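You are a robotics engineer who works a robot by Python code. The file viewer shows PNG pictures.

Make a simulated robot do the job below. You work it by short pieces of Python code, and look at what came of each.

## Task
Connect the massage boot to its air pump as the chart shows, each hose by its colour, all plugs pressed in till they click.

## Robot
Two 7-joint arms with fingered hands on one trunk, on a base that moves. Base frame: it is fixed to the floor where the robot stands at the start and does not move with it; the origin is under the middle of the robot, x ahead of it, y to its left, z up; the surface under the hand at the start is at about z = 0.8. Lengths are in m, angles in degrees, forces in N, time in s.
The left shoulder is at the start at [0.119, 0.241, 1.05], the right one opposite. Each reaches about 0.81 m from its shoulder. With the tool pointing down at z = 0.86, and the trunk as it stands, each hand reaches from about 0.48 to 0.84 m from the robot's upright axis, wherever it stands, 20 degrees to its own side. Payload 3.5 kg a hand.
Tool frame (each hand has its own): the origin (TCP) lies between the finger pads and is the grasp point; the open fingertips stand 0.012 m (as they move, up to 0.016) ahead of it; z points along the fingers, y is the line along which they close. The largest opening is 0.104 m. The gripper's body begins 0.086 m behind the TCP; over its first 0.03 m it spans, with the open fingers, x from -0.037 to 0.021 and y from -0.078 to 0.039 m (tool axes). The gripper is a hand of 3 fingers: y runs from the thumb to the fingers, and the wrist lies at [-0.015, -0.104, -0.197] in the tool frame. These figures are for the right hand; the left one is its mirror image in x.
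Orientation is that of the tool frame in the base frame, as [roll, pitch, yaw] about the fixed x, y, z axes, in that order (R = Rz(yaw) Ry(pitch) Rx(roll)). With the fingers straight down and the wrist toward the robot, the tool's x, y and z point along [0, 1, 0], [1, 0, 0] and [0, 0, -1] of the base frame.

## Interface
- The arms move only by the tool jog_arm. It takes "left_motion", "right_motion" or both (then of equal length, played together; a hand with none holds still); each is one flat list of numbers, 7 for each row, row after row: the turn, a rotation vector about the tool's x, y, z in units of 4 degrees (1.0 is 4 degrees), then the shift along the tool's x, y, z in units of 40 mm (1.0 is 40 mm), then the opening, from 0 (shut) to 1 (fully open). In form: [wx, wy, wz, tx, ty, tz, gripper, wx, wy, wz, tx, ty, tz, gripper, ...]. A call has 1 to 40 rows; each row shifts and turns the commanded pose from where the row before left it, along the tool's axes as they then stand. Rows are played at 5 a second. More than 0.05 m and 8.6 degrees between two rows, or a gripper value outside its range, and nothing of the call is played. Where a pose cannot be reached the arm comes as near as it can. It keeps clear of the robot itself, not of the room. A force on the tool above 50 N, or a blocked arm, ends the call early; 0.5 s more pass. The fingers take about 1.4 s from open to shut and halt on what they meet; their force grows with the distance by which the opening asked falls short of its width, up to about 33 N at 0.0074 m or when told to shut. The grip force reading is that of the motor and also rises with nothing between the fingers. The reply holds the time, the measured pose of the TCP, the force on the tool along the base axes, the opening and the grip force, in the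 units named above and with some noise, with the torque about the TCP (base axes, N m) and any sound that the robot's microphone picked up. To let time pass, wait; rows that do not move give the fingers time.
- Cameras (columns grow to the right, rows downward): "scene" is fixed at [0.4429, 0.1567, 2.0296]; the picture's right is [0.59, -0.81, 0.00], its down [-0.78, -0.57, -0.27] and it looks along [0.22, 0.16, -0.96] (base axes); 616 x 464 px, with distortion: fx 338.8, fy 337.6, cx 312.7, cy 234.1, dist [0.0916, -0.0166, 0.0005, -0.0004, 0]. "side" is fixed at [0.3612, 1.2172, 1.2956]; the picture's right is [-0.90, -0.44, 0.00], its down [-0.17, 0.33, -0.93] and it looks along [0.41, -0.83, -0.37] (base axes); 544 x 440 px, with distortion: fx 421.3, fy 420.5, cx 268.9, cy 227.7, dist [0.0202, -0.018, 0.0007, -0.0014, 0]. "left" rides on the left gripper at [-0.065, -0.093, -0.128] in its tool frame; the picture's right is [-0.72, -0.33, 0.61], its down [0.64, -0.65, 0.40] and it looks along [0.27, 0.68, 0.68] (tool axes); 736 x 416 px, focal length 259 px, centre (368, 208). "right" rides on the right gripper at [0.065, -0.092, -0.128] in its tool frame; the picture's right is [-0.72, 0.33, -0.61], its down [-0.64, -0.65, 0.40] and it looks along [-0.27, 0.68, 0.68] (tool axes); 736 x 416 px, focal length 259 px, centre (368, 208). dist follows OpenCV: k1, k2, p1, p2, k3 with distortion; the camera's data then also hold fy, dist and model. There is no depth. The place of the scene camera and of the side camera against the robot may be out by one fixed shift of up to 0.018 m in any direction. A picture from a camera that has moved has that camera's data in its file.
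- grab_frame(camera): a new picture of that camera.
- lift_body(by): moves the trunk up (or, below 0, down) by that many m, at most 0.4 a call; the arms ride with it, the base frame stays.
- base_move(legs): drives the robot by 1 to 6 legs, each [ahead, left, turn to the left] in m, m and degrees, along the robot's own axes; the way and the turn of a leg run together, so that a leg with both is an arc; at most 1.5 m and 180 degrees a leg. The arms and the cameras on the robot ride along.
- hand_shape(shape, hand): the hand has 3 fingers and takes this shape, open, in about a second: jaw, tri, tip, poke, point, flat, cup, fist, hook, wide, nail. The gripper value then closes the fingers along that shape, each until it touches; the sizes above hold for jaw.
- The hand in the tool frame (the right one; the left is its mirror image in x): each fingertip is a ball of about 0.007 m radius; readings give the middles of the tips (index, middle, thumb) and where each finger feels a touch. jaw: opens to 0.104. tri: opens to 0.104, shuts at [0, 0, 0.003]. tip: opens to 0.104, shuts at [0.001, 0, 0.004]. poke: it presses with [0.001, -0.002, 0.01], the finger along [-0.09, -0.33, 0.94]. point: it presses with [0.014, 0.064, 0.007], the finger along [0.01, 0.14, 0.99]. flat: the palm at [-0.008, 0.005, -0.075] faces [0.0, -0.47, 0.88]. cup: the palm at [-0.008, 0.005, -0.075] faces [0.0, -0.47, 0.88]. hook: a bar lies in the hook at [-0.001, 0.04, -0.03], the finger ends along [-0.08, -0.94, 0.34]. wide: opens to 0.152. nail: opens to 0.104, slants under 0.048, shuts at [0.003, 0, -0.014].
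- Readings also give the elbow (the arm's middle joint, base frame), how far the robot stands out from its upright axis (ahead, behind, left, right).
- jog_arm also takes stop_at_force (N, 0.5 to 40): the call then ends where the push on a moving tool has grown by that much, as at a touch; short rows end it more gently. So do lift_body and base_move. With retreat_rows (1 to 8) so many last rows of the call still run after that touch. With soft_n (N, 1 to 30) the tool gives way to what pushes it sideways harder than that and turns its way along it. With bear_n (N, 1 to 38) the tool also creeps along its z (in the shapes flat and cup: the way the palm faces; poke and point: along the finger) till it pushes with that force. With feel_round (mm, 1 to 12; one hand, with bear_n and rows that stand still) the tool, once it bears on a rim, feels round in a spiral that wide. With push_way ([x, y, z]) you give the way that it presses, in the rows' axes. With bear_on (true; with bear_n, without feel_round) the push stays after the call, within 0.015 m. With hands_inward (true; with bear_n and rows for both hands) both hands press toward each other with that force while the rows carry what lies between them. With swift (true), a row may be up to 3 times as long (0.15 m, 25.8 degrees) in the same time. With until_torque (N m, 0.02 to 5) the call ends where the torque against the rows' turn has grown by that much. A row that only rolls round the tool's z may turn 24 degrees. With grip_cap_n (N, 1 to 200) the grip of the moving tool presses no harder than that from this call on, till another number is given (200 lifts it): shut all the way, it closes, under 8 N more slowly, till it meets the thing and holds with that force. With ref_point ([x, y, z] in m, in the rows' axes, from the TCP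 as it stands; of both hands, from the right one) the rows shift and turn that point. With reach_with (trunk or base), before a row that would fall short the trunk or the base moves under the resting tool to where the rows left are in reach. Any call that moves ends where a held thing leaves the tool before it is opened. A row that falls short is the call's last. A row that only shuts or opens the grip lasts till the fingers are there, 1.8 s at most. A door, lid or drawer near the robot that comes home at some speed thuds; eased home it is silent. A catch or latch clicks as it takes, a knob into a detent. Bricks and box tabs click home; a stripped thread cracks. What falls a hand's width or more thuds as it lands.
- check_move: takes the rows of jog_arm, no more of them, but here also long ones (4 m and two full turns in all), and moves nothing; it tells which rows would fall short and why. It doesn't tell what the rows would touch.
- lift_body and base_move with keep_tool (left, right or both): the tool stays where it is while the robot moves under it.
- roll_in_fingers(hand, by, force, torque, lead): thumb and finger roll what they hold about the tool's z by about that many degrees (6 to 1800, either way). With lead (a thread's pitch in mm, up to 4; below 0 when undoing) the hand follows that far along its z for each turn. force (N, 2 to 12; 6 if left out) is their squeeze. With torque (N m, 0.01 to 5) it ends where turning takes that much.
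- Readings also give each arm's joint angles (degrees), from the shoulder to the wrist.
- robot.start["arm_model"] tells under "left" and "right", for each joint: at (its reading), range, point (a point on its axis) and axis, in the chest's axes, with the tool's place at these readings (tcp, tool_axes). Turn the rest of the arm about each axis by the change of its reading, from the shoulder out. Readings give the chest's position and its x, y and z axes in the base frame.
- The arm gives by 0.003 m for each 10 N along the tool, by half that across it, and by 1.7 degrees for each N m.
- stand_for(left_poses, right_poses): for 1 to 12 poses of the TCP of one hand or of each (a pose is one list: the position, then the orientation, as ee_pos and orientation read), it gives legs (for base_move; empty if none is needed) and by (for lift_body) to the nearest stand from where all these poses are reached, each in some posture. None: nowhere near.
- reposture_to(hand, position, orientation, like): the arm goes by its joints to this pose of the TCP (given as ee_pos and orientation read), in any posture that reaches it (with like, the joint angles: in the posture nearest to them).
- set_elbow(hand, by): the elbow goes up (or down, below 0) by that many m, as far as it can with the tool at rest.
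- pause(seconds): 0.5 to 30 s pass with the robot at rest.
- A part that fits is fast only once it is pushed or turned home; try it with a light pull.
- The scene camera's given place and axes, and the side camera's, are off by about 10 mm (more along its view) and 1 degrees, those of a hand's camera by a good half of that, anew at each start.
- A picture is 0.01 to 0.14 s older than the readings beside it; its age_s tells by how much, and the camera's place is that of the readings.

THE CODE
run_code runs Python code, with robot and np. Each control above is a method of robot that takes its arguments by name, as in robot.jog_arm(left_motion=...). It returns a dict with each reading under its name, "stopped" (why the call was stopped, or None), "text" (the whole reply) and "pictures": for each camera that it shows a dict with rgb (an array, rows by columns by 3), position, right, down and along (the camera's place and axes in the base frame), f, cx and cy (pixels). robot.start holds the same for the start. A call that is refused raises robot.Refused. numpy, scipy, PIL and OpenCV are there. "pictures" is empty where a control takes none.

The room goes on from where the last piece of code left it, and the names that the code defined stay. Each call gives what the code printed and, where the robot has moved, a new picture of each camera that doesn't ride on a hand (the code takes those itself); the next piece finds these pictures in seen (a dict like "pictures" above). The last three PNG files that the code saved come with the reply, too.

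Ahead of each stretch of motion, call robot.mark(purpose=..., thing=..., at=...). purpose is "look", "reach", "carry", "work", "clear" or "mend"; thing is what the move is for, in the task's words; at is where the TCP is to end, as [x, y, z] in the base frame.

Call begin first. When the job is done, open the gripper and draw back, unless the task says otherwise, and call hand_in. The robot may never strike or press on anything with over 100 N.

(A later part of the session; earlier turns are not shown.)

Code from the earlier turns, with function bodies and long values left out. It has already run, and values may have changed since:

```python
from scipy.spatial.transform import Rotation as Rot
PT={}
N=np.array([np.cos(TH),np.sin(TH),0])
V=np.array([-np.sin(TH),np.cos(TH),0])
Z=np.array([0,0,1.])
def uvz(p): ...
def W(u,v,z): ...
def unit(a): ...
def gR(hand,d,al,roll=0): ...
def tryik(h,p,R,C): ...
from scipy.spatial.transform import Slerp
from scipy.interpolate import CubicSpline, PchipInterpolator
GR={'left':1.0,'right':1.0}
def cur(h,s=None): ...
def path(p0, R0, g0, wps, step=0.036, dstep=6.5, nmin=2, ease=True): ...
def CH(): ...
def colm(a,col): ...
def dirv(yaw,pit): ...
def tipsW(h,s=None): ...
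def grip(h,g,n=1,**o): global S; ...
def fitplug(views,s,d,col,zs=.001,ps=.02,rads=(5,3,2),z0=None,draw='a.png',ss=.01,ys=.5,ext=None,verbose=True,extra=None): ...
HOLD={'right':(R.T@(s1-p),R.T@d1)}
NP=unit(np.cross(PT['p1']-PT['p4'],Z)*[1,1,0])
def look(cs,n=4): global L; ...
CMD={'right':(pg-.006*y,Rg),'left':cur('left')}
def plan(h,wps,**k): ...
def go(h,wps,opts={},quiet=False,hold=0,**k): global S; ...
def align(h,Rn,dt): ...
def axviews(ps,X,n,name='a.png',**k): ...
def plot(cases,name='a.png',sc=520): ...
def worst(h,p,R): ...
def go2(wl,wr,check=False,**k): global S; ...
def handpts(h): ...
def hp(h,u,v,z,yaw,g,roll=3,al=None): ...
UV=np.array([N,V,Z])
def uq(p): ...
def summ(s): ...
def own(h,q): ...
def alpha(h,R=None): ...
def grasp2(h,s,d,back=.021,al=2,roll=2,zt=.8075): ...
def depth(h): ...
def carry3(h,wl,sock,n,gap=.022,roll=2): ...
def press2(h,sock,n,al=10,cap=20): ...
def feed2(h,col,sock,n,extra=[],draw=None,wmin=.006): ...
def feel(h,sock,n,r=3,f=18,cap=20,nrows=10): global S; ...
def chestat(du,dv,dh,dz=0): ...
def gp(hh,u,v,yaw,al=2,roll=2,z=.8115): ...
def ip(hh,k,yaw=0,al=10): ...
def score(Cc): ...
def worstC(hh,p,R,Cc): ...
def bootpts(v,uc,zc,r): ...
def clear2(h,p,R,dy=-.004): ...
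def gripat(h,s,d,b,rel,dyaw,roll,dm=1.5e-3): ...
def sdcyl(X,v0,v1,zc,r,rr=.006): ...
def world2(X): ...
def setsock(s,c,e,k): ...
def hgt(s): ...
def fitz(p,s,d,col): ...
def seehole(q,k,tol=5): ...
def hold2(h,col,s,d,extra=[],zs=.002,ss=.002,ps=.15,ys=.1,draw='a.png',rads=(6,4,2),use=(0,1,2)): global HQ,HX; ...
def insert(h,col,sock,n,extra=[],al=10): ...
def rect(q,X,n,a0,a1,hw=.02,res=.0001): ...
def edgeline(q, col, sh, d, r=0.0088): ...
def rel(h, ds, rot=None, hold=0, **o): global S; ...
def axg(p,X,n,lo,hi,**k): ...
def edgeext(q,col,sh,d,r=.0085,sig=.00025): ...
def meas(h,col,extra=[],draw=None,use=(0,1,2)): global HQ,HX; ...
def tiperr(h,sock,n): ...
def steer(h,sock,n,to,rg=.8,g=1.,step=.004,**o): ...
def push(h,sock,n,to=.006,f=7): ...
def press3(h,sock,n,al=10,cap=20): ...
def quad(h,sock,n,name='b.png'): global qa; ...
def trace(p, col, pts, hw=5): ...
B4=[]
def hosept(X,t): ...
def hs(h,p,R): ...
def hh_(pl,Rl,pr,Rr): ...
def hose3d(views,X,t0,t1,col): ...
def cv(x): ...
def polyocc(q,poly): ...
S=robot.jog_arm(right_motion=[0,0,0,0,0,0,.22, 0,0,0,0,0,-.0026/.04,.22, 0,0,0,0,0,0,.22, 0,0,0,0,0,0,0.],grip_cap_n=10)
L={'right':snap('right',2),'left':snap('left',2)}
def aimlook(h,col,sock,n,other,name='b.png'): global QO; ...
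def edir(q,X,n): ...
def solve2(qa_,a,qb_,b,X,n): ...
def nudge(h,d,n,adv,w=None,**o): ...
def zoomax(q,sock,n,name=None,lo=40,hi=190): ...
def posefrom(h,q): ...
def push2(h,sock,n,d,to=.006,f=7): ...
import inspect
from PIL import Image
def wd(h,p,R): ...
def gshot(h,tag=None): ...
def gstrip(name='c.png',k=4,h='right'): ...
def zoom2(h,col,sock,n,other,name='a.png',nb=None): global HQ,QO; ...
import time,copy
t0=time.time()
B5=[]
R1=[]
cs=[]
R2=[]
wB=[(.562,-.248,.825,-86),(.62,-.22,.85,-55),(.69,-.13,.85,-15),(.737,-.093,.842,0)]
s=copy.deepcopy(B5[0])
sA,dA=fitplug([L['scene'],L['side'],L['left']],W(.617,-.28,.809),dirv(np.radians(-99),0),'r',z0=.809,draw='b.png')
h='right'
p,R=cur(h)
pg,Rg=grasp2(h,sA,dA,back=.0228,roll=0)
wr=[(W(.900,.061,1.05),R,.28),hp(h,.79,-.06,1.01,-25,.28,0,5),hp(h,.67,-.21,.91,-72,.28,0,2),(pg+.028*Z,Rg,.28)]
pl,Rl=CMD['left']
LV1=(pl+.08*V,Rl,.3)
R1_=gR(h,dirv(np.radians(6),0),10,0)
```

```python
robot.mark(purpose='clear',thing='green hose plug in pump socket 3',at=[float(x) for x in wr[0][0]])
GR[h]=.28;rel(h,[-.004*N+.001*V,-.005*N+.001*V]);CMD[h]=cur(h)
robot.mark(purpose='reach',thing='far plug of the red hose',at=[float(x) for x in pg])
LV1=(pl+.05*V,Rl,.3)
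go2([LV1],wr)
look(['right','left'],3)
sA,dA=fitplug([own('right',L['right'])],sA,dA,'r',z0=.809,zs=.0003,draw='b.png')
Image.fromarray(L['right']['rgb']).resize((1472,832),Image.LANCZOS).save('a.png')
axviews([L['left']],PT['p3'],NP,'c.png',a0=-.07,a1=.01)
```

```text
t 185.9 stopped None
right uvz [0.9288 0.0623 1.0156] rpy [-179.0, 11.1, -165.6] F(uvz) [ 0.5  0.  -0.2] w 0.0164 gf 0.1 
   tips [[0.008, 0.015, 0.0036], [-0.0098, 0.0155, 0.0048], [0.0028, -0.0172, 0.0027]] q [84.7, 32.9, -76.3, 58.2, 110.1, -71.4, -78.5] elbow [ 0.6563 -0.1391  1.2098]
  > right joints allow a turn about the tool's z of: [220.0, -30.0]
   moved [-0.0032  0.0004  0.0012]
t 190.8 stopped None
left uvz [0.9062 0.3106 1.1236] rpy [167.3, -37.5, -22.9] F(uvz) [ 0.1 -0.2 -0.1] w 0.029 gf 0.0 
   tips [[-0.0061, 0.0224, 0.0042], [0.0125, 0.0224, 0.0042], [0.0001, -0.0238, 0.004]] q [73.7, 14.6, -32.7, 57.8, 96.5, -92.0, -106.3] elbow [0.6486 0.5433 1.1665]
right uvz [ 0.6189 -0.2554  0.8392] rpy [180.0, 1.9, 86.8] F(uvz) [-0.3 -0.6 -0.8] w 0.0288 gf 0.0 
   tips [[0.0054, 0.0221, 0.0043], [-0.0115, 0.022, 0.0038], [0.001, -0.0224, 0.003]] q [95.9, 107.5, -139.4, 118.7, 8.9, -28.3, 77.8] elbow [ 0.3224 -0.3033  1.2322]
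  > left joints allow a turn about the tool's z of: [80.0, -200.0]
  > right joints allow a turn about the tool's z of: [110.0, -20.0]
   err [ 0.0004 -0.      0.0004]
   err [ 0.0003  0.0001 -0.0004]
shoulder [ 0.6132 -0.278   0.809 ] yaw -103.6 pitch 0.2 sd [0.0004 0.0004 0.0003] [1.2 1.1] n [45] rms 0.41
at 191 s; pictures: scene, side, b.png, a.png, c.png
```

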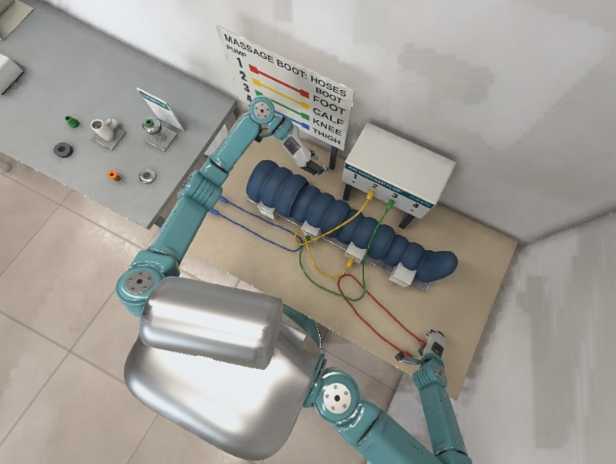

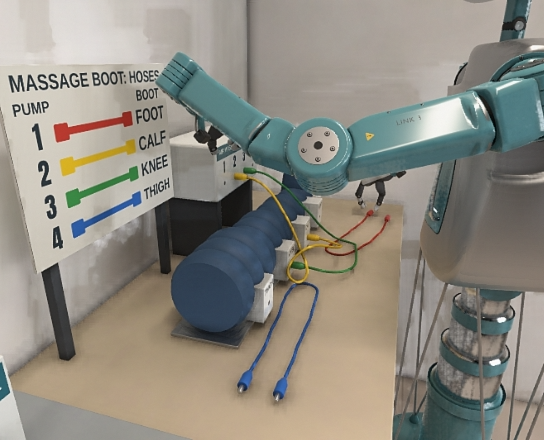

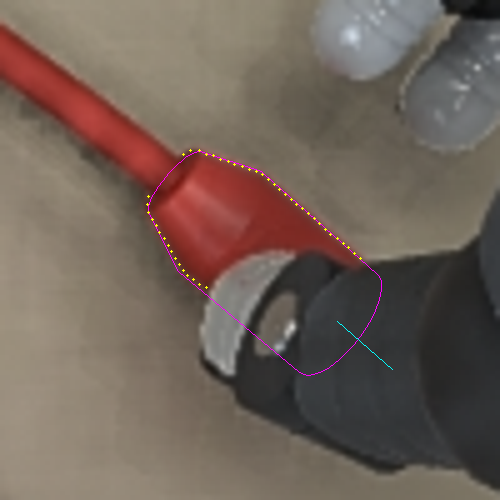

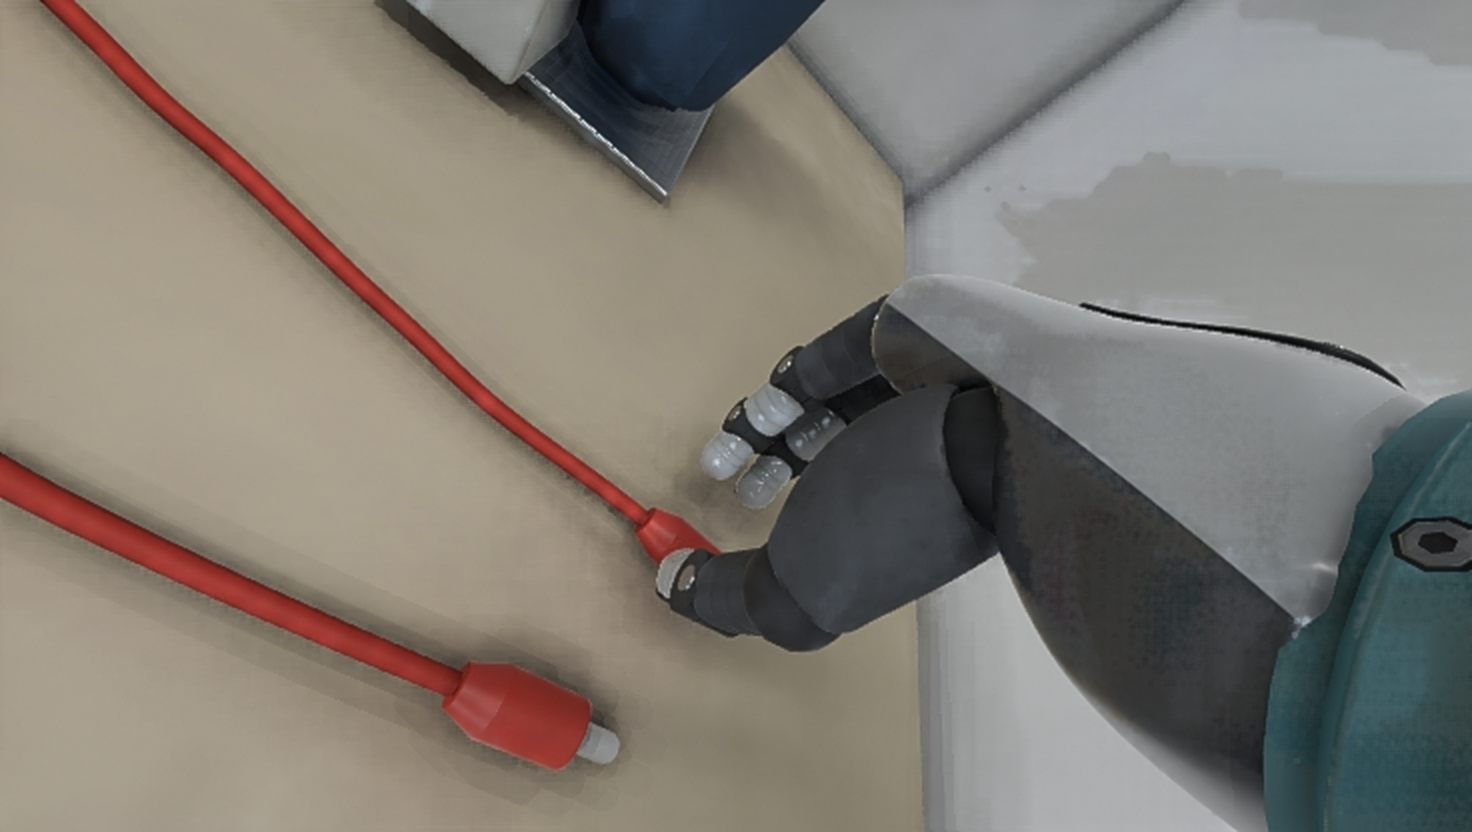

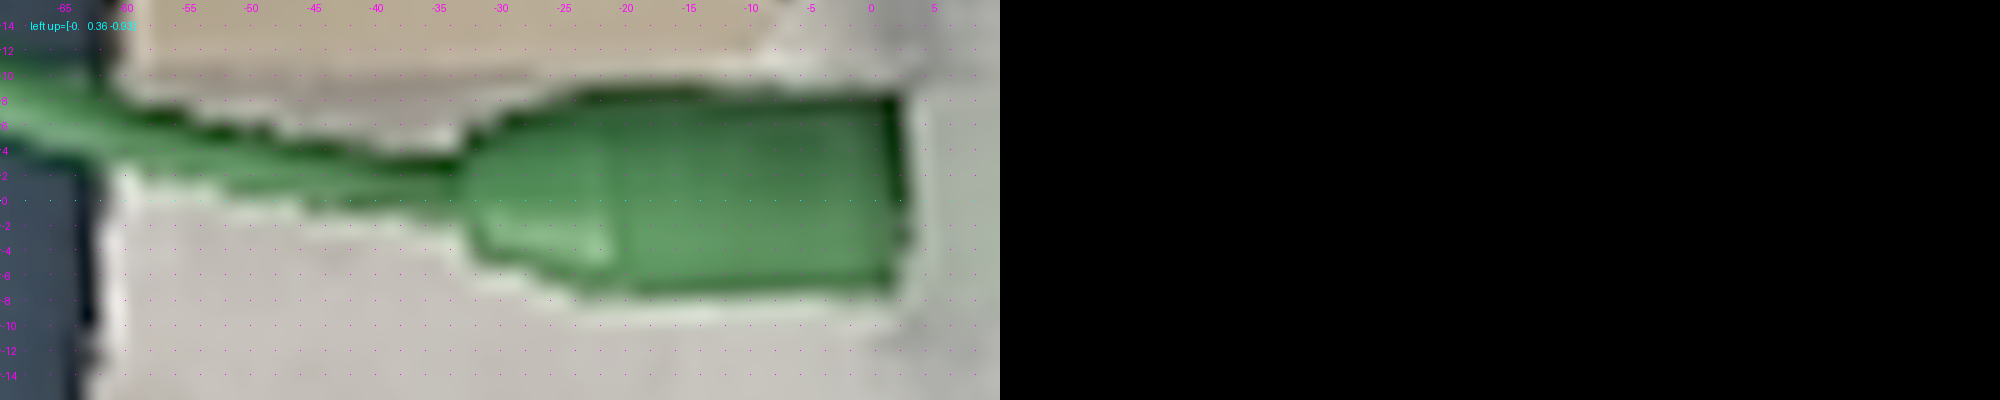

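```python
def pick3(h,col,s,d,back=.0228,z=.8121,cap=10):
    pg,Rg=grasp2(h,s,d,back=back,roll=0);pg[2]=z
    go(h,[(pg+.010*Z,Rg,GR[h]),(pg,Rg,GR[h])],step=.012)
    grip(h,0.,grip_cap_n=cap);print('tips z',[round(float(t[2]),4) for t in tipsW(h)])
    F=S[h+'_mean force'][2] if h+'_mean force' in S else S[h+'_contact_force'][2]
    if F<3.5: rel(h,[-min(.0018,(4.5-F)*.00035+.0003)*Z],hold=2);print('tips z',[round(float(t[2]),4) for t in tipsW(h)])
    CMD[h]=(cur(h)[0]-.0012*Z,cur(h)[1])
GS=[]
pick3(h,'r',sA,dA)
sg,dg=hold2(h,'r',sA,dA,extra=[],use=(1,),zs=.001,ps=.05);gshot(h)
```

```text
t 192.1 stopped None
right uvz [ 0.6201 -0.2572  0.8126] rpy [179.7, 1.9, 84.7] F(uvz) [-0.2 -0.3  4.7] w 0.0289 gf 0.0 
   tips [[0.0068, 0.021, 0.0037], [-0.0115, 0.022, 0.0038], [0.001, -0.0224, 0.003]] q [95.1, 100.8, -145.6, 114.9, -5.6, -29.4, 97.8] elbow [ 0.3567 -0.3082  1.2296]
  > right_touch: [[0.0107, 0.0218, 0.0115], -, -]
  > right joints allow a turn about the tool's z of: [110.0, -310.0]
   err [ 0.0016 -0.0014  0.0005] [ 0.07 -0.31 -0.01]
t 192.8 stopped None
right uvz [ 0.6204 -0.2563  0.8125] rpy [179.6, 1.9, 84.7] F(uvz) [ 2.1 -0.7  4.5] w 0.0153 gf 0.0 
   tips [[0.0061, 0.0163, 0.0042], [-0.0107, 0.0136, 0.0056], [0.0003, -0.0169, 0.0025]] q [95.1, 100.8, -145.5, 114.9, -5.6, -29.4, 97.8] elbow [ 0.3567 -0.3082  1.2296]
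  > left_mean force: [0.05, 0.05, 0.48]
  > right_mean force: [0.91, -0.03, 4.63]
  > right_touch: [[0.0104, 0.0173, 0.0119], [-0.0112, 0.008, 0.0052], [0.0004, -0.0101, 0.0029]]
  > right joints allow a turn about the tool's z of: [110.0, -310.0]
tips z [0.8082, 0.8074, 0.8099]
shoulder [ 0.6135 -0.2774  0.8082] yaw -107.7 pitch 1.0 sd [0.0006 0.0004 0.0007] [2.  2.4] n [35] rms 0.42
hold (array([-0.022 , -0.0017,  0.005 ]), array([-0.9973, -0.0712,  0.0156])) rel alpha 0.9 (behind shoulder, depth, touch depth) mm [(29.0, -0.3, -7.7), (12.0, 0.8, 0.4), (21.0, -2.1, -0.4)] w 0.0153
at 193 s; pictures: scene, side, a.png
```

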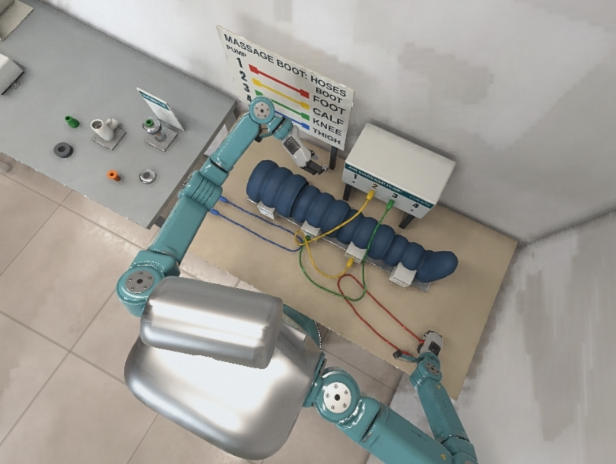

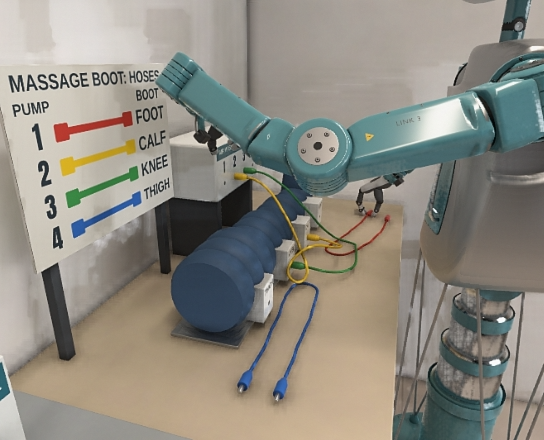

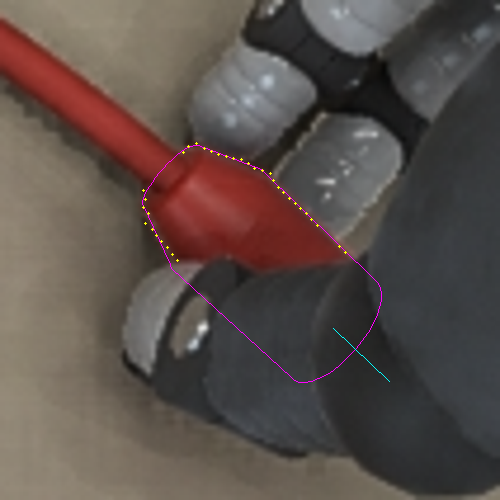

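```python
w=np.radians(1.2)*dA;o=0*Z
rel(h,[.0012*Z,o,o,o,-.0012*Z],[w,o,o,o,o],hold=2);print('tips z',[round(float(t[2]),4) for t in tipsW(h)])
sg,dg=hold2(h,'r',sA,dA,extra=[],use=(1,),zs=.001,ps=.05);gshot(h);gstrip()
```

```text
t 194.4 stopped None
right uvz [ 0.6187 -0.2568  0.8128] rpy [179.1, 1.9, 84.8] F(uvz) [-0.8 -0.4  3.4] w 0.0113 gf 9.8 
   tips [[0.0064, 0.0115, 0.0041], [-0.0106, 0.0119, 0.0043], [-0.0002, -0.0153, 0.0033]] q [92.6, 100.2, -144.3, 115.1, -9.2, -29.9, 101.7] elbow [ 0.3568 -0.309   1.2321]
  > left_mean force: [0.33, 0.25, 0.05]
  > right_mean force: [-0.96, -0.86, 3.91]
  > right_touch: [[0.0057, 0.0058, 0.0036], [-0.0107, 0.0066, 0.0041], [0.0015, -0.0135, 0.0056]]
  > right joints allow a turn about the tool's z of: [100.0, -300.0]
   moved [-0.0017 -0.0005  0.0003]
tips z [0.8087, 0.809, 0.8093]
shoulder [ 0.6111 -0.2778  0.8088] yaw -106.7 pitch -0.7 sd [0.0008 0.0005 0.0008] [2.4 2.4] n [29] rms 0.39
hold (array([-0.0221, -0.0024,  0.0047]), array([-0.9974, -0.056 ,  0.045 ])) rel alpha 2.6 (behind shoulder, depth, touch depth) mm [(29.0, 0.7, 0.5), (12.0, 0.2, 0.2), (21.0, -0.4, -2.3)] w 0.0113
at 194 s; pictures: scene, side, a.png, c.png
```

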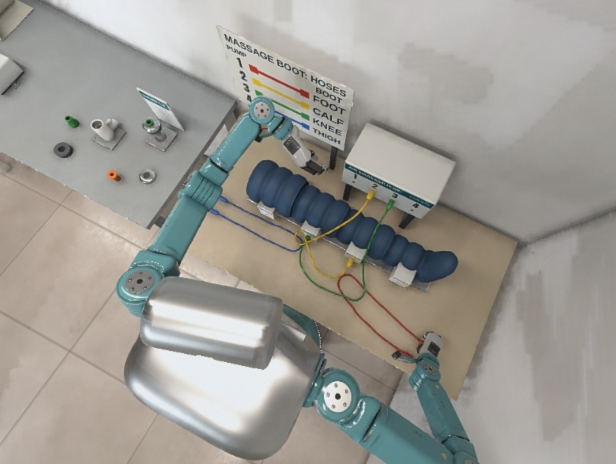

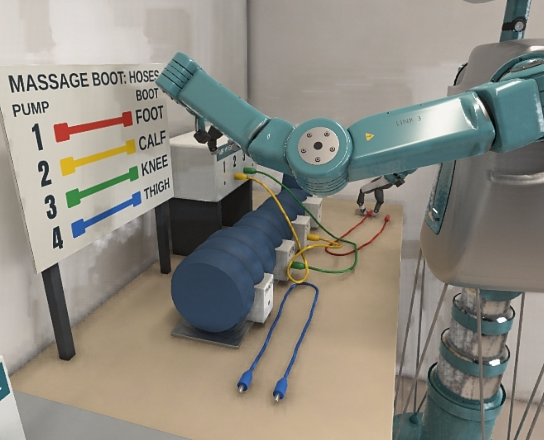

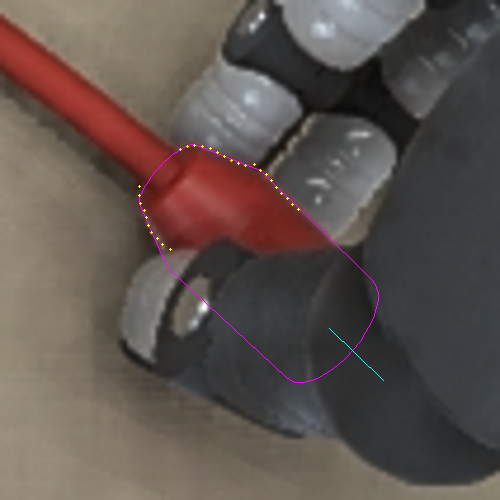

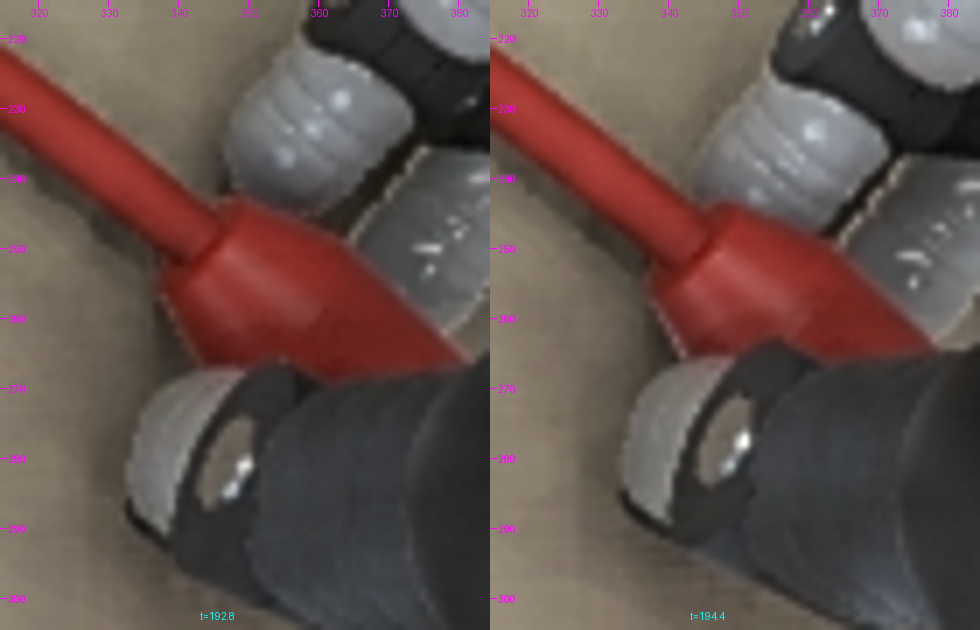

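```python
HOLD[h]=(np.array([-.0223,-.0024,.0046]),unit(np.array([-.997,-.06,.035])))
CMD[h]=(cur(h)[0]-.0012*Z,cur(h)[1])
wl=carry3(h,[(.617,-.280,.83,-99),(.69,-.255,.92,-62),(.785,-.10,1.025,-15),(.85,.11,1.055,3),(.905,.192,1.028,3)],'p1',NP,gap=.023,roll=0)
Ri=align(h,gR(h,NP,4,0),unit(NP+.03*Z));tipt=PT['p1']-.007*NP;wl[-1]=(tipt-Ri@(HOLD[h][0]+.015*HOLD[h][1]),Ri,0)
kw=dict(step=.044,dstep=7.5)
r=plan(h,wl,**kw);print(len(r)//7,robot.check_move(right_motion=r)['text'])
P_=path(*CMD[h],0,wl,**kw)
print(np.round([np.r_[uvz(a+b@HOLD[h][0]),clear2(h,a,b)[0],clear2(h,a,b)[2],hh_(*cur('left'),a,b)[0]] for a,b,g in P_],3))
```

```text
22 every row is in reach
right fingertips at the last pose, as now bent (base frame): [[0.862, 0.342, 1.01], [0.879, 0.347, 1.011], [0.874, 0.317, 1.011]]
[[ 0.614 -0.279  0.821  0.333  0.124  0.565]
 [ 0.623 -0.281  0.842  0.323  0.116  0.567]
 [ 0.636 -0.279  0.863  0.307  0.105  0.569]
 [ 0.651 -0.275  0.88   0.29   0.096  0.57 ]
 [ 0.667 -0.268  0.896  0.271  0.088  0.554]
 [ 0.683 -0.26   0.912  0.252  0.083  0.538]
 [ 0.697 -0.249  0.929  0.235  0.08   0.52 ]
 [ 0.712 -0.234  0.948  0.217  0.081  0.499]
 [ 0.728 -0.212  0.967  0.199  0.085  0.471]
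 [ 0.743 -0.187  0.985  0.183  0.088  0.44 ]
 [ 0.759 -0.158  1.002  0.171  0.093  0.405]
 [ 0.773 -0.127  1.016  0.162  0.098  0.369]
 [ 0.788 -0.093  1.027  0.153  0.103  0.332]
 [ 0.801 -0.051  1.036  0.143  0.107  0.288]
 [ 0.813 -0.009  1.044  0.134  0.111  0.244]
 [ 0.825  0.034  1.05   0.125  0.114  0.2  ]
 [ 0.838  0.077  1.054  0.114  0.115  0.158]
 [ 0.854  0.118  1.055  0.1    0.114  0.117]
 [ 0.874  0.156  1.046  0.079  0.104  0.082]
 [ 0.9    0.188  1.031  0.05   0.09   0.058]
 [ 0.921  0.2    1.018  0.027  0.079  0.053]
 [ 0.931  0.203  1.011  0.017  0.075  0.056]]
at 194 s; pictures: scene, side
```

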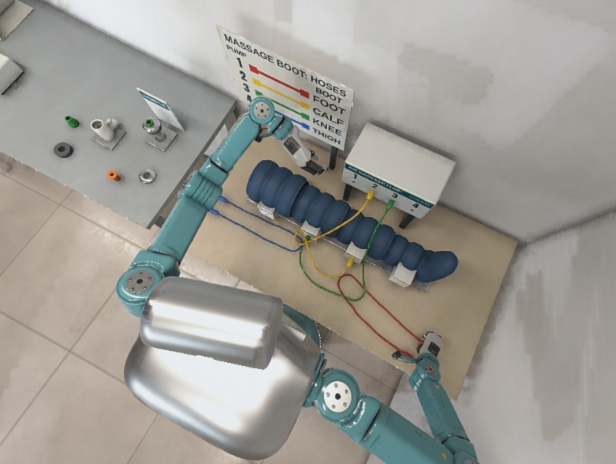

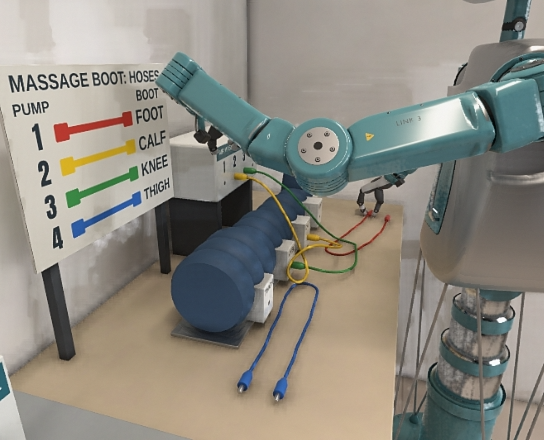

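```python
robot.mark(purpose='carry',thing='red hose plug to pump socket 1',at=[float(x) for x in wl[-1][0]])
go(h,wl,opts=dict(grip_cap_n=8),**kw)
gshot(h);gstrip();sg,dg=aimlook(h,'r','p1',NP,'left');print(HOLD[h],alpha(h))
zoom2(h,'r','p1',NP,'left')
```

```text
t 201.7 stopped None
right uvz [0.9099 0.2041 1.0126] rpy [-179.8, 3.9, -168.1] F(uvz) [-0.1 -0.4  0.4] w 0.0119 gf 8.6 
   tips [[0.0056, 0.01, 0.0041], [-0.0106, 0.0119, 0.0043], [-0.0008, -0.0168, 0.0032]] q [78.1, 12.6, -59.3, 53.1, -90.3, 77.4, 119.6] elbow [ 0.6766 -0.0404  1.1757]
  > right_touch: [[0.0058, 0.0047, 0.0036], [-0.0114, 0.0064, 0.0041], [-0.0014, -0.0107, 0.0032]]
  > right joints allow a turn about the tool's z of: [30.0, -20.0]
   err [ 0.0013  0.0006 -0.0011] [-0.07 -0.19 -0.13]
   edge: n 27 span -22.5..-9.5 mm, tip off 0.1 mm, mid off 0.4 mm, slope -0.5 deg, rms 0.11
shoulder [0.9333 0.2042 1.0125] yaw 5.3 pitch 7.8 sd [0.0003 0.0007 0.001 ] [1.9 2.9] n [28] rms 0.33
   turned 7.9 rel alpha -4.0 [(29.0, 0.5, 0.5), (12.0, 1.8, 0.2), (23.0, -0.1, 0.0)]
tip error to correct [ 0.     -0.0029 -0.0036] gap 0.0199
(array([-0.0233, -0.0014,  0.0017]), array([-0.9972,  0.0304, -0.069 ])) 3.899999999999999
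at 209 s; pictures: scene, side, c.png, b.png, a.png
```

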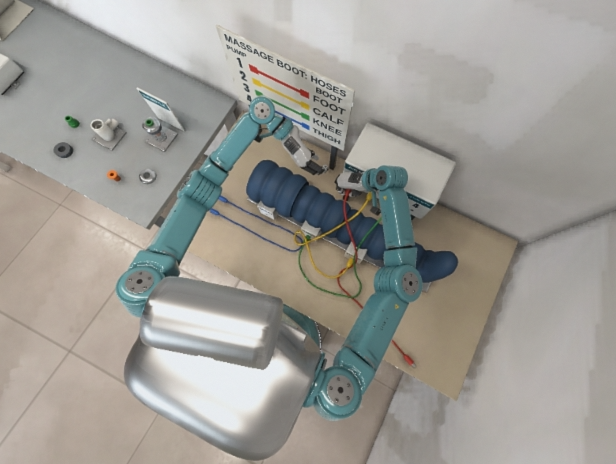

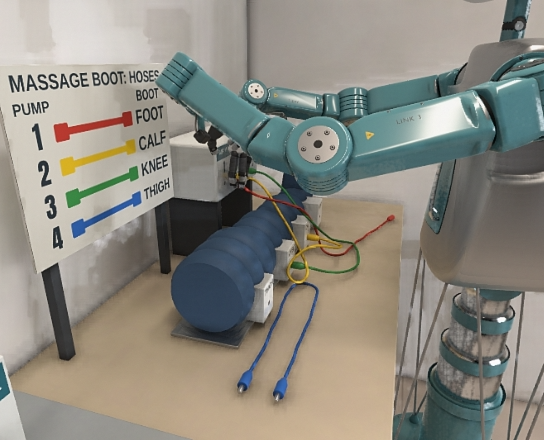

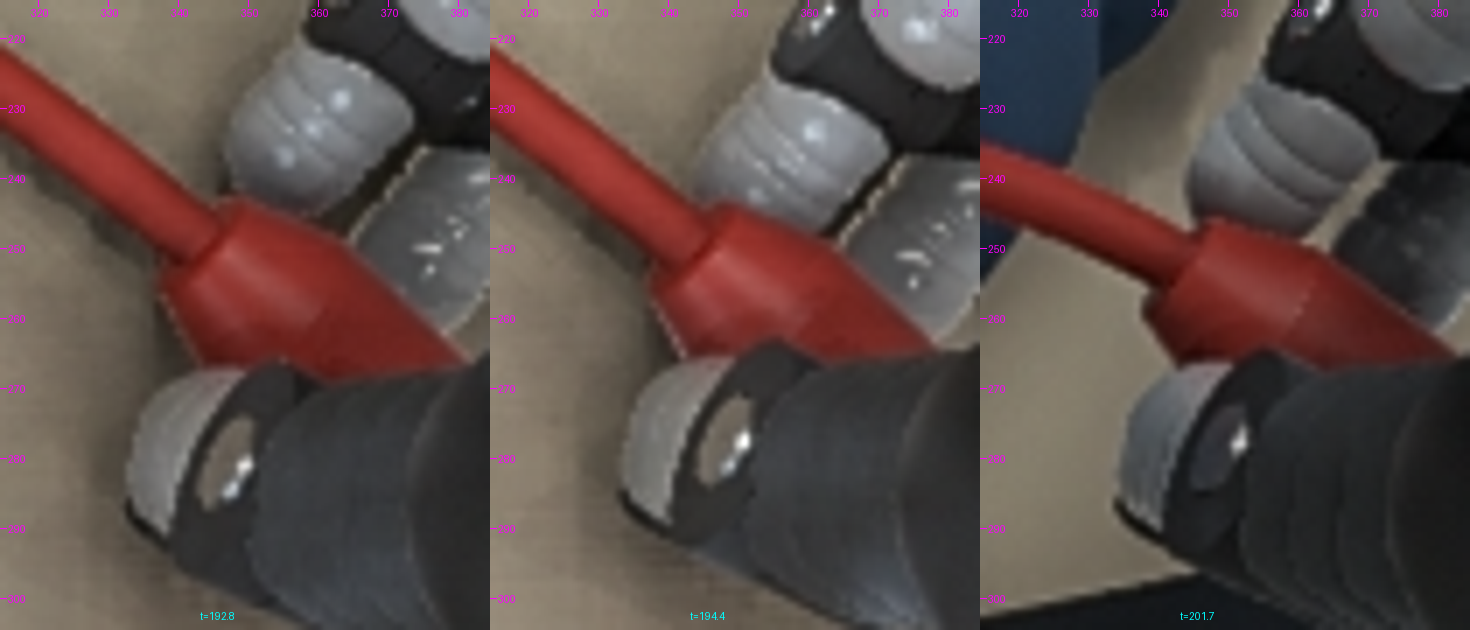

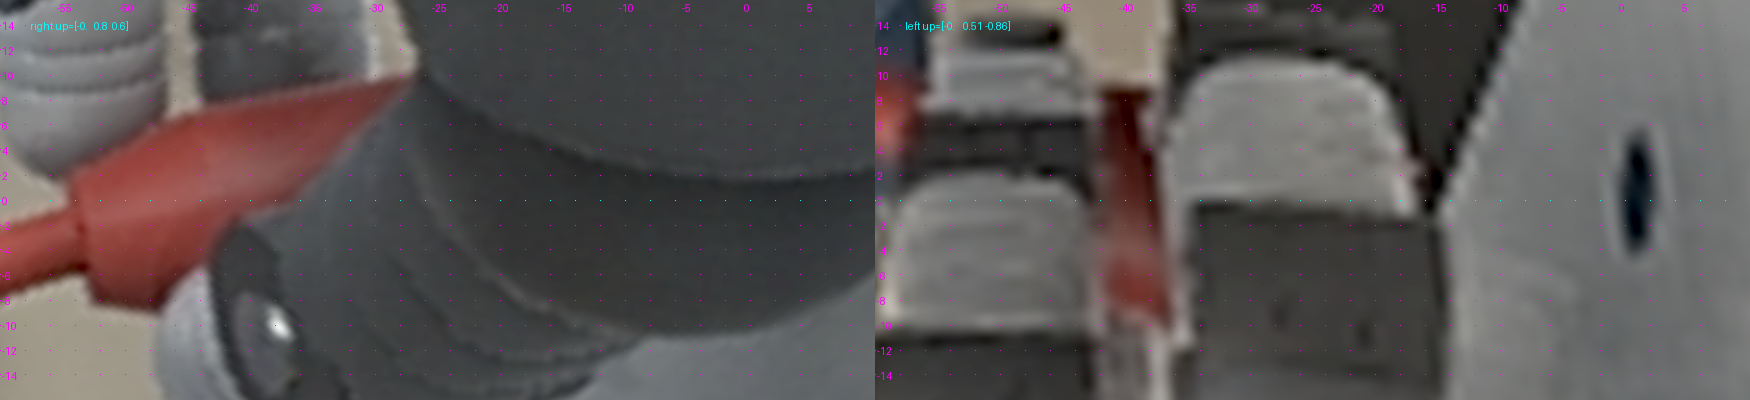

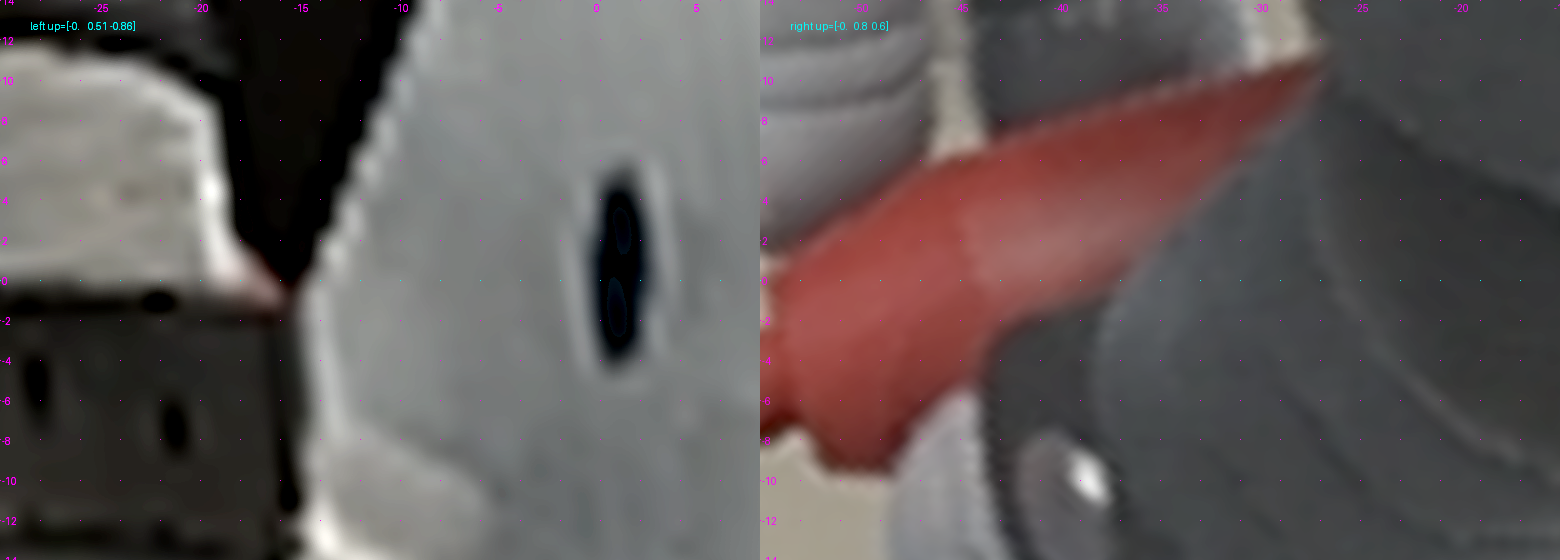

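```python
cs=[];ST=[]
for s_ in R1:
    s=copy.deepcopy(s_);s.move('rA',[(.905,.203,1.04,15,30)]);print(summ(s))
    s.move('rA',[(.90,.203,1.045,28,40)]);print(summ(s));cs.append(s.case());X=s.X('r');print(np.round(X[:7],3));ST.append(s)
plot(cs)
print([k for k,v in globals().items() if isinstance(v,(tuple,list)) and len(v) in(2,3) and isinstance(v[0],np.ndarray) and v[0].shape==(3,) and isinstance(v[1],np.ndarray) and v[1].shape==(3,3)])
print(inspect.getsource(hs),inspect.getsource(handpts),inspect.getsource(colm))
```

```text
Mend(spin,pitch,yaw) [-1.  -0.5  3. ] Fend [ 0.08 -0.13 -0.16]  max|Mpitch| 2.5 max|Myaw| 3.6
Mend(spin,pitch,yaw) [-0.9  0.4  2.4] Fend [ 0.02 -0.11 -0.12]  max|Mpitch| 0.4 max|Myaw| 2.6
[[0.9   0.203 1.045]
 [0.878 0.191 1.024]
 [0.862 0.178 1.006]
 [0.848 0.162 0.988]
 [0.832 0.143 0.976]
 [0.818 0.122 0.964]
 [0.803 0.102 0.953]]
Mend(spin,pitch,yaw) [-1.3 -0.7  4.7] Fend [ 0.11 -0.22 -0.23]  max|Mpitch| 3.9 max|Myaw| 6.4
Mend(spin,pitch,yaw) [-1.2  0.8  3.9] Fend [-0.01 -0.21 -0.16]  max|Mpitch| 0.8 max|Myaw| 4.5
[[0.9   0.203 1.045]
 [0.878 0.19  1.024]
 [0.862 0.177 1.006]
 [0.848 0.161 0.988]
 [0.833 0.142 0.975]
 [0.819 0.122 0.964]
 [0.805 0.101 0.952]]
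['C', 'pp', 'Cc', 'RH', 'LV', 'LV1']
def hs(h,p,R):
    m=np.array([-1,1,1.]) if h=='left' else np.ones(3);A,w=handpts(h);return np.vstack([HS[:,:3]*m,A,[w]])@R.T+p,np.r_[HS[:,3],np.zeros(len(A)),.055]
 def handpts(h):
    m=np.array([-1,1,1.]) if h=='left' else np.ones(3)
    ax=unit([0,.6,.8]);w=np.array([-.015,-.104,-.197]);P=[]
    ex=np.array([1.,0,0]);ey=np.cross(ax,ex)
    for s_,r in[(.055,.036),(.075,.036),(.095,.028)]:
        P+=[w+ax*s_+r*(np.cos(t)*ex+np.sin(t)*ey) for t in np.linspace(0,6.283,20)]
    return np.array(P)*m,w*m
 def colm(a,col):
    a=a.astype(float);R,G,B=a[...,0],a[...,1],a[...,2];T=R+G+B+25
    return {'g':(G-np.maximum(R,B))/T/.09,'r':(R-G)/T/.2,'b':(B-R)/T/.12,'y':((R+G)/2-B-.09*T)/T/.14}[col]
at 209 s; pictures: a.png
```

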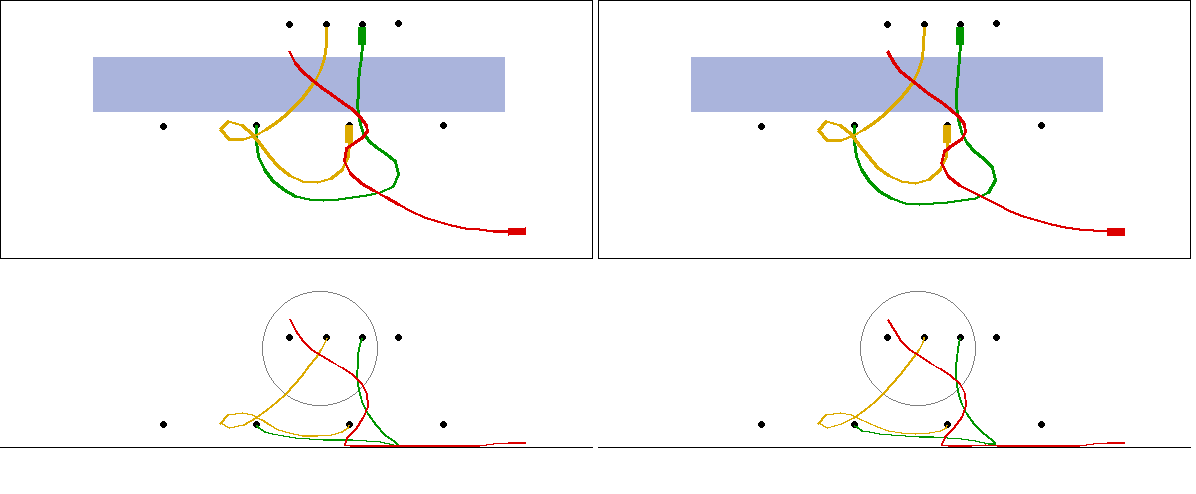

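```python
def dense(X,k=5): return CubicSpline(np.arange(len(X)),X)(np.linspace(0,len(X)-1,k*len(X)))
def hosegap(h,p,R,s,cols):
    a,ra=hs(h,p,R);a=a@UV.T;X=np.vstack([dense(s.X(c)) for c in cols]);return (np.linalg.norm(a[:,None]-X,axis=2)-ra[:,None]-.003).min()
res=[]
for stn in [(.88,.215,1.085,20,42),(.86,.21,1.10,20,45)]:
    s=copy.deepcopy(ST[0]);s.move('rA',[stn]);print(stn,summ(s),s.desc('r','B'));X=s.X('r');print(np.round(X[:5],3))
    sh,d=W(*stn[:3]),dirv(np.radians(stn[3]),np.radians(stn[4]))
    Ra=gR('right',d,-20,0);pa=sh-.023*d+.003*Ra[:,2]*-1
    d2=dirv(np.radians(stn[3]+8),np.radians(stn[4]-8));Rb=gR('right',d2,12,0);pb=sh-.024*d2-.008*Z
    print(' right',tryik('right',pa,Ra,CH())[0],tryik('right',pb,Rb,CH())[0],clear2('right',pa,Ra)[0])
    for t in(2.6,3.0):
        c,dh=hosept(X,t);print('  pinch',uvz(c),np.degrees([np.arctan2(uvz(dh)[1],uvz(dh)[0]),np.arcsin(dh[2])]).round())
        for al in(10,25,40):
            for ro in(-40,-20,0,20):
                Rl_=gR('left',dh,al,ro);pl_=c-.002*Rl_[:,2];b=tryik('left',pl_,Rl_,CH())
                print('   ',t,al,ro,'ik %.0f'%b[0],'hh',hh_(pl_,Rl_,pa,Ra)[0],hh_(pl_,Rl_,pb,Rb)[0],'boot %.3f hoses %.3f'%(clear2('left',pl_,Rl_)[2],hosegap('left',pl_,Rl_,s,'yg')),'wrist',np.round(uvz(hs('left',pl_,Rl_)[0][-1]),2))
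    res.append(s)
```

```text
(0.88, 0.215, 1.085, 20, 42) Mend(spin,pitch,yaw) [-1.1 -1.3  4. ] Fend [-0.76 -0.45 -0.28]  max|Mpitch| 1.4 max|Myaw| 4.5 rB [ 0.556 -0.251  0.809] yaw -89 pitch 1
[[0.88  0.214 1.084]
 [0.857 0.205 1.062]
 [0.842 0.194 1.041]
 [0.83  0.181 1.02 ]
 [0.818 0.164 1.002]]
 right 52.71011662775685 43.813722152667566 0.07351100417261777
  pinch [0.8346 0.1865 1.0287] [52. 49.]
    2.6 10 -40 ik 29 hh 0.021 0.014 boot 0.080 hoses 0.044 wrist [0.62 0.25 1.07]
    2.6 10 -20 ik 21 hh 0.018 0.011 boot 0.085 hoses 0.039 wrist [0.63 0.19 1.11]
    2.6 10 0 ik 8 hh 0.017 0.012 boot 0.082 hoses 0.031 wrist [0.65 0.12 1.14]
    2.6 10 20 ik -19 hh 0.005 -0.004 boot 0.078 hoses 0.023 wrist [0.7  0.06 1.16]
    2.6 25 -40 ik 27 hh 0.022 0.018 boot 0.080 hoses 0.044 wrist [0.61 0.23 1.02]
    2.6 25 -20 ik 18 hh 0.019 0.016 boot 0.085 hoses 0.038 wrist [0.61 0.17 1.07]
    2.6 25 0 ik 6 hh 0.019 0.015 boot 0.082 hoses 0.029 wrist [0.64 0.1  1.1 ]
    2.6 25 20 ik -71 hh 0.021 -0.002 boot 0.076 hoses 0.017 wrist [0.68 0.04 1.11]
    2.6 40 -40 ik 8 hh 0.024 0.02 boot 0.077 hoses 0.044 wrist [0.62 0.21 0.98]
    2.6 40 -20 ik 16 hh 0.021 0.017 boot 0.086 hoses 0.035 wrist [0.61 0.15 1.02]
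    2.6 40 0 ik 5 hh 0.02 0.016 boot 0.078 hoses 0.024 wrist [0.63 0.09 1.05]
    2.6 40 20 ik -89 hh 0.022 0.016 boot 0.069 hoses 0.012 wrist [0.67 0.04 1.06]
  pinch [0.8301 0.1805 1.0205] [53. 46.]
    3.0 10 -40 ik 29 hh 0.03 0.023 boot 0.072 hoses 0.038 wrist [0.62 0.25 1.07]
    3.0 10 -20 ik 20 hh 0.028 0.019 boot 0.077 hoses 0.032 wrist [0.62 0.18 1.11]
    3.0 10 0 ik 9 hh 0.028 0.021 boot 0.074 hoses 0.025 wrist [0.65 0.12 1.14]
    3.0 10 20 ik -23 hh 0.006 -0.006 boot 0.069 hoses 0.017 wrist [0.7  0.06 1.16]
    3.0 25 -40 ik 27 hh 0.031 0.027 boot 0.072 hoses 0.038 wrist [0.61 0.22 1.02]
    3.0 25 -20 ik 17 hh 0.03 0.025 boot 0.078 hoses 0.032 wrist [0.61 0.16 1.07]
    3.0 25 0 ik 5 hh 0.03 0.025 boot 0.074 hoses 0.023 wrist [0.64 0.1  1.1 ]
    3.0 25 20 ik -77 hh 0.032 -0.001 boot 0.068 hoses 0.014 wrist [0.68 0.04 1.12]
    3.0 40 -40 ik 8 hh 0.033 0.028 boot 0.073 hoses 0.038 wrist [0.61 0.19 0.98]
    3.0 40 -20 ik 15 hh 0.031 0.027 boot 0.078 hoses 0.030 wrist [0.61 0.14 1.02]
    3.0 40 0 ik 4 hh 0.03 0.026 boot 0.072 hoses 0.020 wrist [0.63 0.09 1.05]
    3.0 40 20 ik -101 hh 0.032 0.022 boot 0.062 hoses 0.009 wrist [0.67 0.03 1.07]
(0.86, 0.21, 1.1, 20, 45) Mend(spin,pitch,yaw) [-1.1 -1.8  4. ] Fend [-0.77 -0.45 -0.34]  max|Mpitch| 1.9 max|Myaw| 4.4 rB [ 0.556 -0.251  0.809] yaw -89 pitch 1
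[[0.86  0.209 1.099]
 [0.838 0.201 1.075]
 [0.824 0.191 1.054]
 [0.815 0.178 1.031]
 [0.805 0.162 1.011]]
 right 50.083882164529996 36.33197996959211 0.09268700022356521
  pinch [0.8185 0.1831 1.0401] [56. 55.]
    2.6 10 -40 ik 28 hh 0.02 0.015 boot 0.095 hoses 0.059 wrist [0.6  0.23 1.07]
    2.6 10 -20 ik 16 hh 0.018 0.012 boot 0.099 hoses 0.053 wrist [0.61 0.16 1.11]
    2.6 10 0 ik 3 hh 0.017 0.012 boot 0.094 hoses 0.046 wrist [0.64 0.1  1.14]
    2.6 10 20 ik -80 hh 0.006 -0.019 boot 0.090 hoses 0.038 wrist [0.69 0.04 1.15]
    2.6 25 -40 ik 26 hh 0.021 0.017 boot 0.096 hoses 0.059 wrist [0.6  0.21 1.03]
    2.6 25 -20 ik 15 hh 0.019 0.015 boot 0.099 hoses 0.052 wrist [0.6  0.14 1.06]
    2.6 25 0 ik 2 hh 0.019 0.014 boot 0.094 hoses 0.043 wrist [0.62 0.08 1.09]
    2.6 25 20 ik -117 hh 0.021 -0.011 boot 0.086 hoses 0.032 wrist [0.67 0.03 1.1 ]
    2.6 40 -40 ik 6 hh 0.023 0.019 boot 0.088 hoses 0.059 wrist [0.6  0.19 0.98]
    2.6 40 -20 ik 13 hh 0.02 0.017 boot 0.097 hoses 0.049 wrist [0.6  0.13 1.01]
    2.6 40 0 ik 1 hh 0.02 0.015 boot 0.088 hoses 0.039 wrist [0.62 0.08 1.04]
    2.6 40 20 ik -127 hh 0.022 0.016 boot 0.078 hoses 0.027 wrist [0.66 0.02 1.05]
  pinch [0.8149 0.1775 1.0312] [57. 52.]
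    3.0 10 -40 ik 27 hh 0.03 0.023 boot 0.087 hoses 0.053 wrist [0.6  0.23 1.07]
    3.0 10 -20 ik 16 hh 0.028 0.021 boot 0.091 hoses 0.046 wrist [0.6  0.16 1.11]
    3.0 10 0 ik 3 hh 0.028 0.022 boot 0.086 hoses 0.040 wrist [0.64 0.09 1.14]
    3.0 10 20 ik -77 hh 0.007 -0.019 boot 0.082 hoses 0.032 wrist [0.69 0.04 1.15]
    3.0 25 -40 ik 25 hh 0.031 0.026 boot 0.088 hoses 0.052 wrist [0.59 0.2  1.02]
    3.0 25 -20 ik 14 hh 0.029 0.025 boot 0.091 hoses 0.046 wrist [0.6  0.14 1.06]
    3.0 25 0 ik 1 hh 0.03 0.025 boot 0.086 hoses 0.037 wrist [0.62 0.08 1.09]
    3.0 25 20 ik -125 hh 0.032 -0.01 boot 0.079 hoses 0.028 wrist [0.67 0.02 1.11]
    3.0 40 -40 ik 7 hh 0.032 0.028 boot 0.088 hoses 0.052 wrist [0.6  0.18 0.98]
    3.0 40 -20 ik 12 hh 0.03 0.026 boot 0.091 hoses 0.044 wrist [0.6  0.13 1.01]
    3.0 40 0 ik 0 hh 0.031 0.026 boot 0.081 hoses 0.035 wrist [0.62 0.07 1.04]
    3.0 40 20 ik -140 hh 0.033 0.021 boot 0.071 hoses 0.023 wrist [0.66 0.02 1.06]
at 209 s; pictures: none, as the robot has not moved
```

```python
stn=(.872,.20,1.075,28,55)
s=copy.deepcopy(ST[0]);s.move('rA',[stn]);print(summ(s));X=s.X('r');print(np.round(X[:5],3));SS=s
sh,d=W(*stn[:3]),dirv(np.radians(stn[3]),np.radians(stn[4]))
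Ra=gR('right',d,-22,0);pa=sh-.023*d-.003*Ra[:,2]
c,dh=hosept(X,2.7);print('pinch',uvz(c),np.degrees([np.arctan2(uvz(dh)[1],uvz(dh)[0]),np.arcsin(dh[2])]).round())
for al,ro in[(10,-40),(10,-55),(20,-45),(20,-60),(10,-70)]:
    Rl_=gR('left',dh,al,ro);pl_=c-.002*Rl_[:,2];b=tryik('left',pl_,Rl_,CH())
    print(al,ro,'ik %.0f'%b[0],np.round(b[1]),'hh',hh_(pl_,Rl_,pa,Ra)[0],'boot %.3f hoses %.3f'%(clear2('left',pl_,Rl_)[2],hosegap('left',pl_,Rl_,s,'yg')),'wrist',np.round(uvz(hs('left',pl_,Rl_)[0][-1]),2),'cam',np.round(uvz(pl_+Rl_@[-.065,-.093,-.128]),2),'turn',np.degrees(Rot.from_matrix(Rl_@CMD['left'][1].T).magnitude()).round())
Rl_=gR('left',dh,15,-50);pl_=c-.002*Rl_[:,2];pre=pl_-.035*Rl_[:,2]
Rm=Slerp([0,1],Rot.from_matrix([CMD['left'][1],Rl_]))(.55).as_matrix()
wlft=[(W(.84,.30,1.085),Rm,.3),(pre,Rl_,.3)];wr=[(pa,Ra,0)]
Pl=path(*CMD['left'],.3,wlft,step=.044,dstep=8);Pr=path(*CMD['right'],0,wr,step=.044,dstep=8);print(len(Pl),len(Pr),uvz(pre),uvz(pa))
for i,(a,b,g) in enumerate(Pl):
    a2,b2,_=Pr[min(i,len(Pr)-1)];print(i,hh_(a,b,a2,b2)[0],np.round([clear2('left',a,b)[2],clear2('right',a2,b2)[0],tryik('left',a,b,CH())[0],tryik('right',a2,b2,CH())[0]],3))
```

```text
Mend(spin,pitch,yaw) [-0.8  0.8  3.1] Fend [-0.24 -0.21 -0.05]  max|Mpitch| 1.1 max|Myaw| 3.5
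[[0.872 0.2   1.075]
 [0.855 0.19  1.048]
 [0.844 0.179 1.025]
 [0.834 0.164 1.004]
 [0.823 0.146 0.987]]
pinch [0.8375 0.1692 1.0099] [59. 48.]
10 -40 ik 26 [ 34.   3. -68. 100. -47. -59.  13.] hh 0.022 boot 0.061 hoses 0.022 wrist [0.62 0.21 1.05] cam [0.67 0.18 0.97] turn 80.0
10 -55 ik 25 [ 18.   2. -51. 100. -60. -25.  13.] hh 0.023 boot 0.058 hoses 0.027 wrist [0.63 0.25 1.01] cam [0.68 0.2  0.94] turn 75.0
20 -45 ik 25 [ 30.   2. -68.  94. -67. -53.  21.] hh 0.022 boot 0.060 hoses 0.023 wrist [0.62 0.21 1.01] cam [0.68 0.18 0.93] turn 84.0
20 -60 ik 11 [  5. -12. -34.  92.  12.  10. -82.] hh 0.025 boot 0.057 hoses 0.029 wrist [0.63 0.25 0.97] cam [0.7  0.2  0.91] turn 81.0
10 -70 ik 24 [ 13.   1. -39.  94.   1.   8. -49.] hh 0.026 boot 0.056 hoses 0.030 wrist [0.65 0.29 0.98] cam [0.7  0.22 0.91] turn 72.0
12 7 [0.8019 0.1632 1.0181] [0.8589 0.193  1.0587]
0 0.055 [ 0.18   0.023 33.381 41.033]
1 0.053 [ 0.175  0.038 39.705 44.959]
2 0.048 [ 0.167  0.051 48.004 49.526]
3 0.039 [ 0.158  0.059 41.213 53.604]
4 0.03 [ 0.149  0.067 32.259 54.102]
5 0.022 [ 0.139  0.072 25.517 53.467]
6 0.015 [ 0.129  0.074 21.077 51.888]
7 -0.002 [ 0.117  0.074 19.423 51.888]
8 -0.016 [ 0.103  0.074 21.957 51.888]
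9 0.019 [ 0.089  0.074 29.412 51.888]
10 0.042 [ 0.08   0.074 27.622 51.888]
11 0.047 [ 0.076  0.074 26.827 51.888]
at 209 s; pictures: none, as the robot has not moved
```

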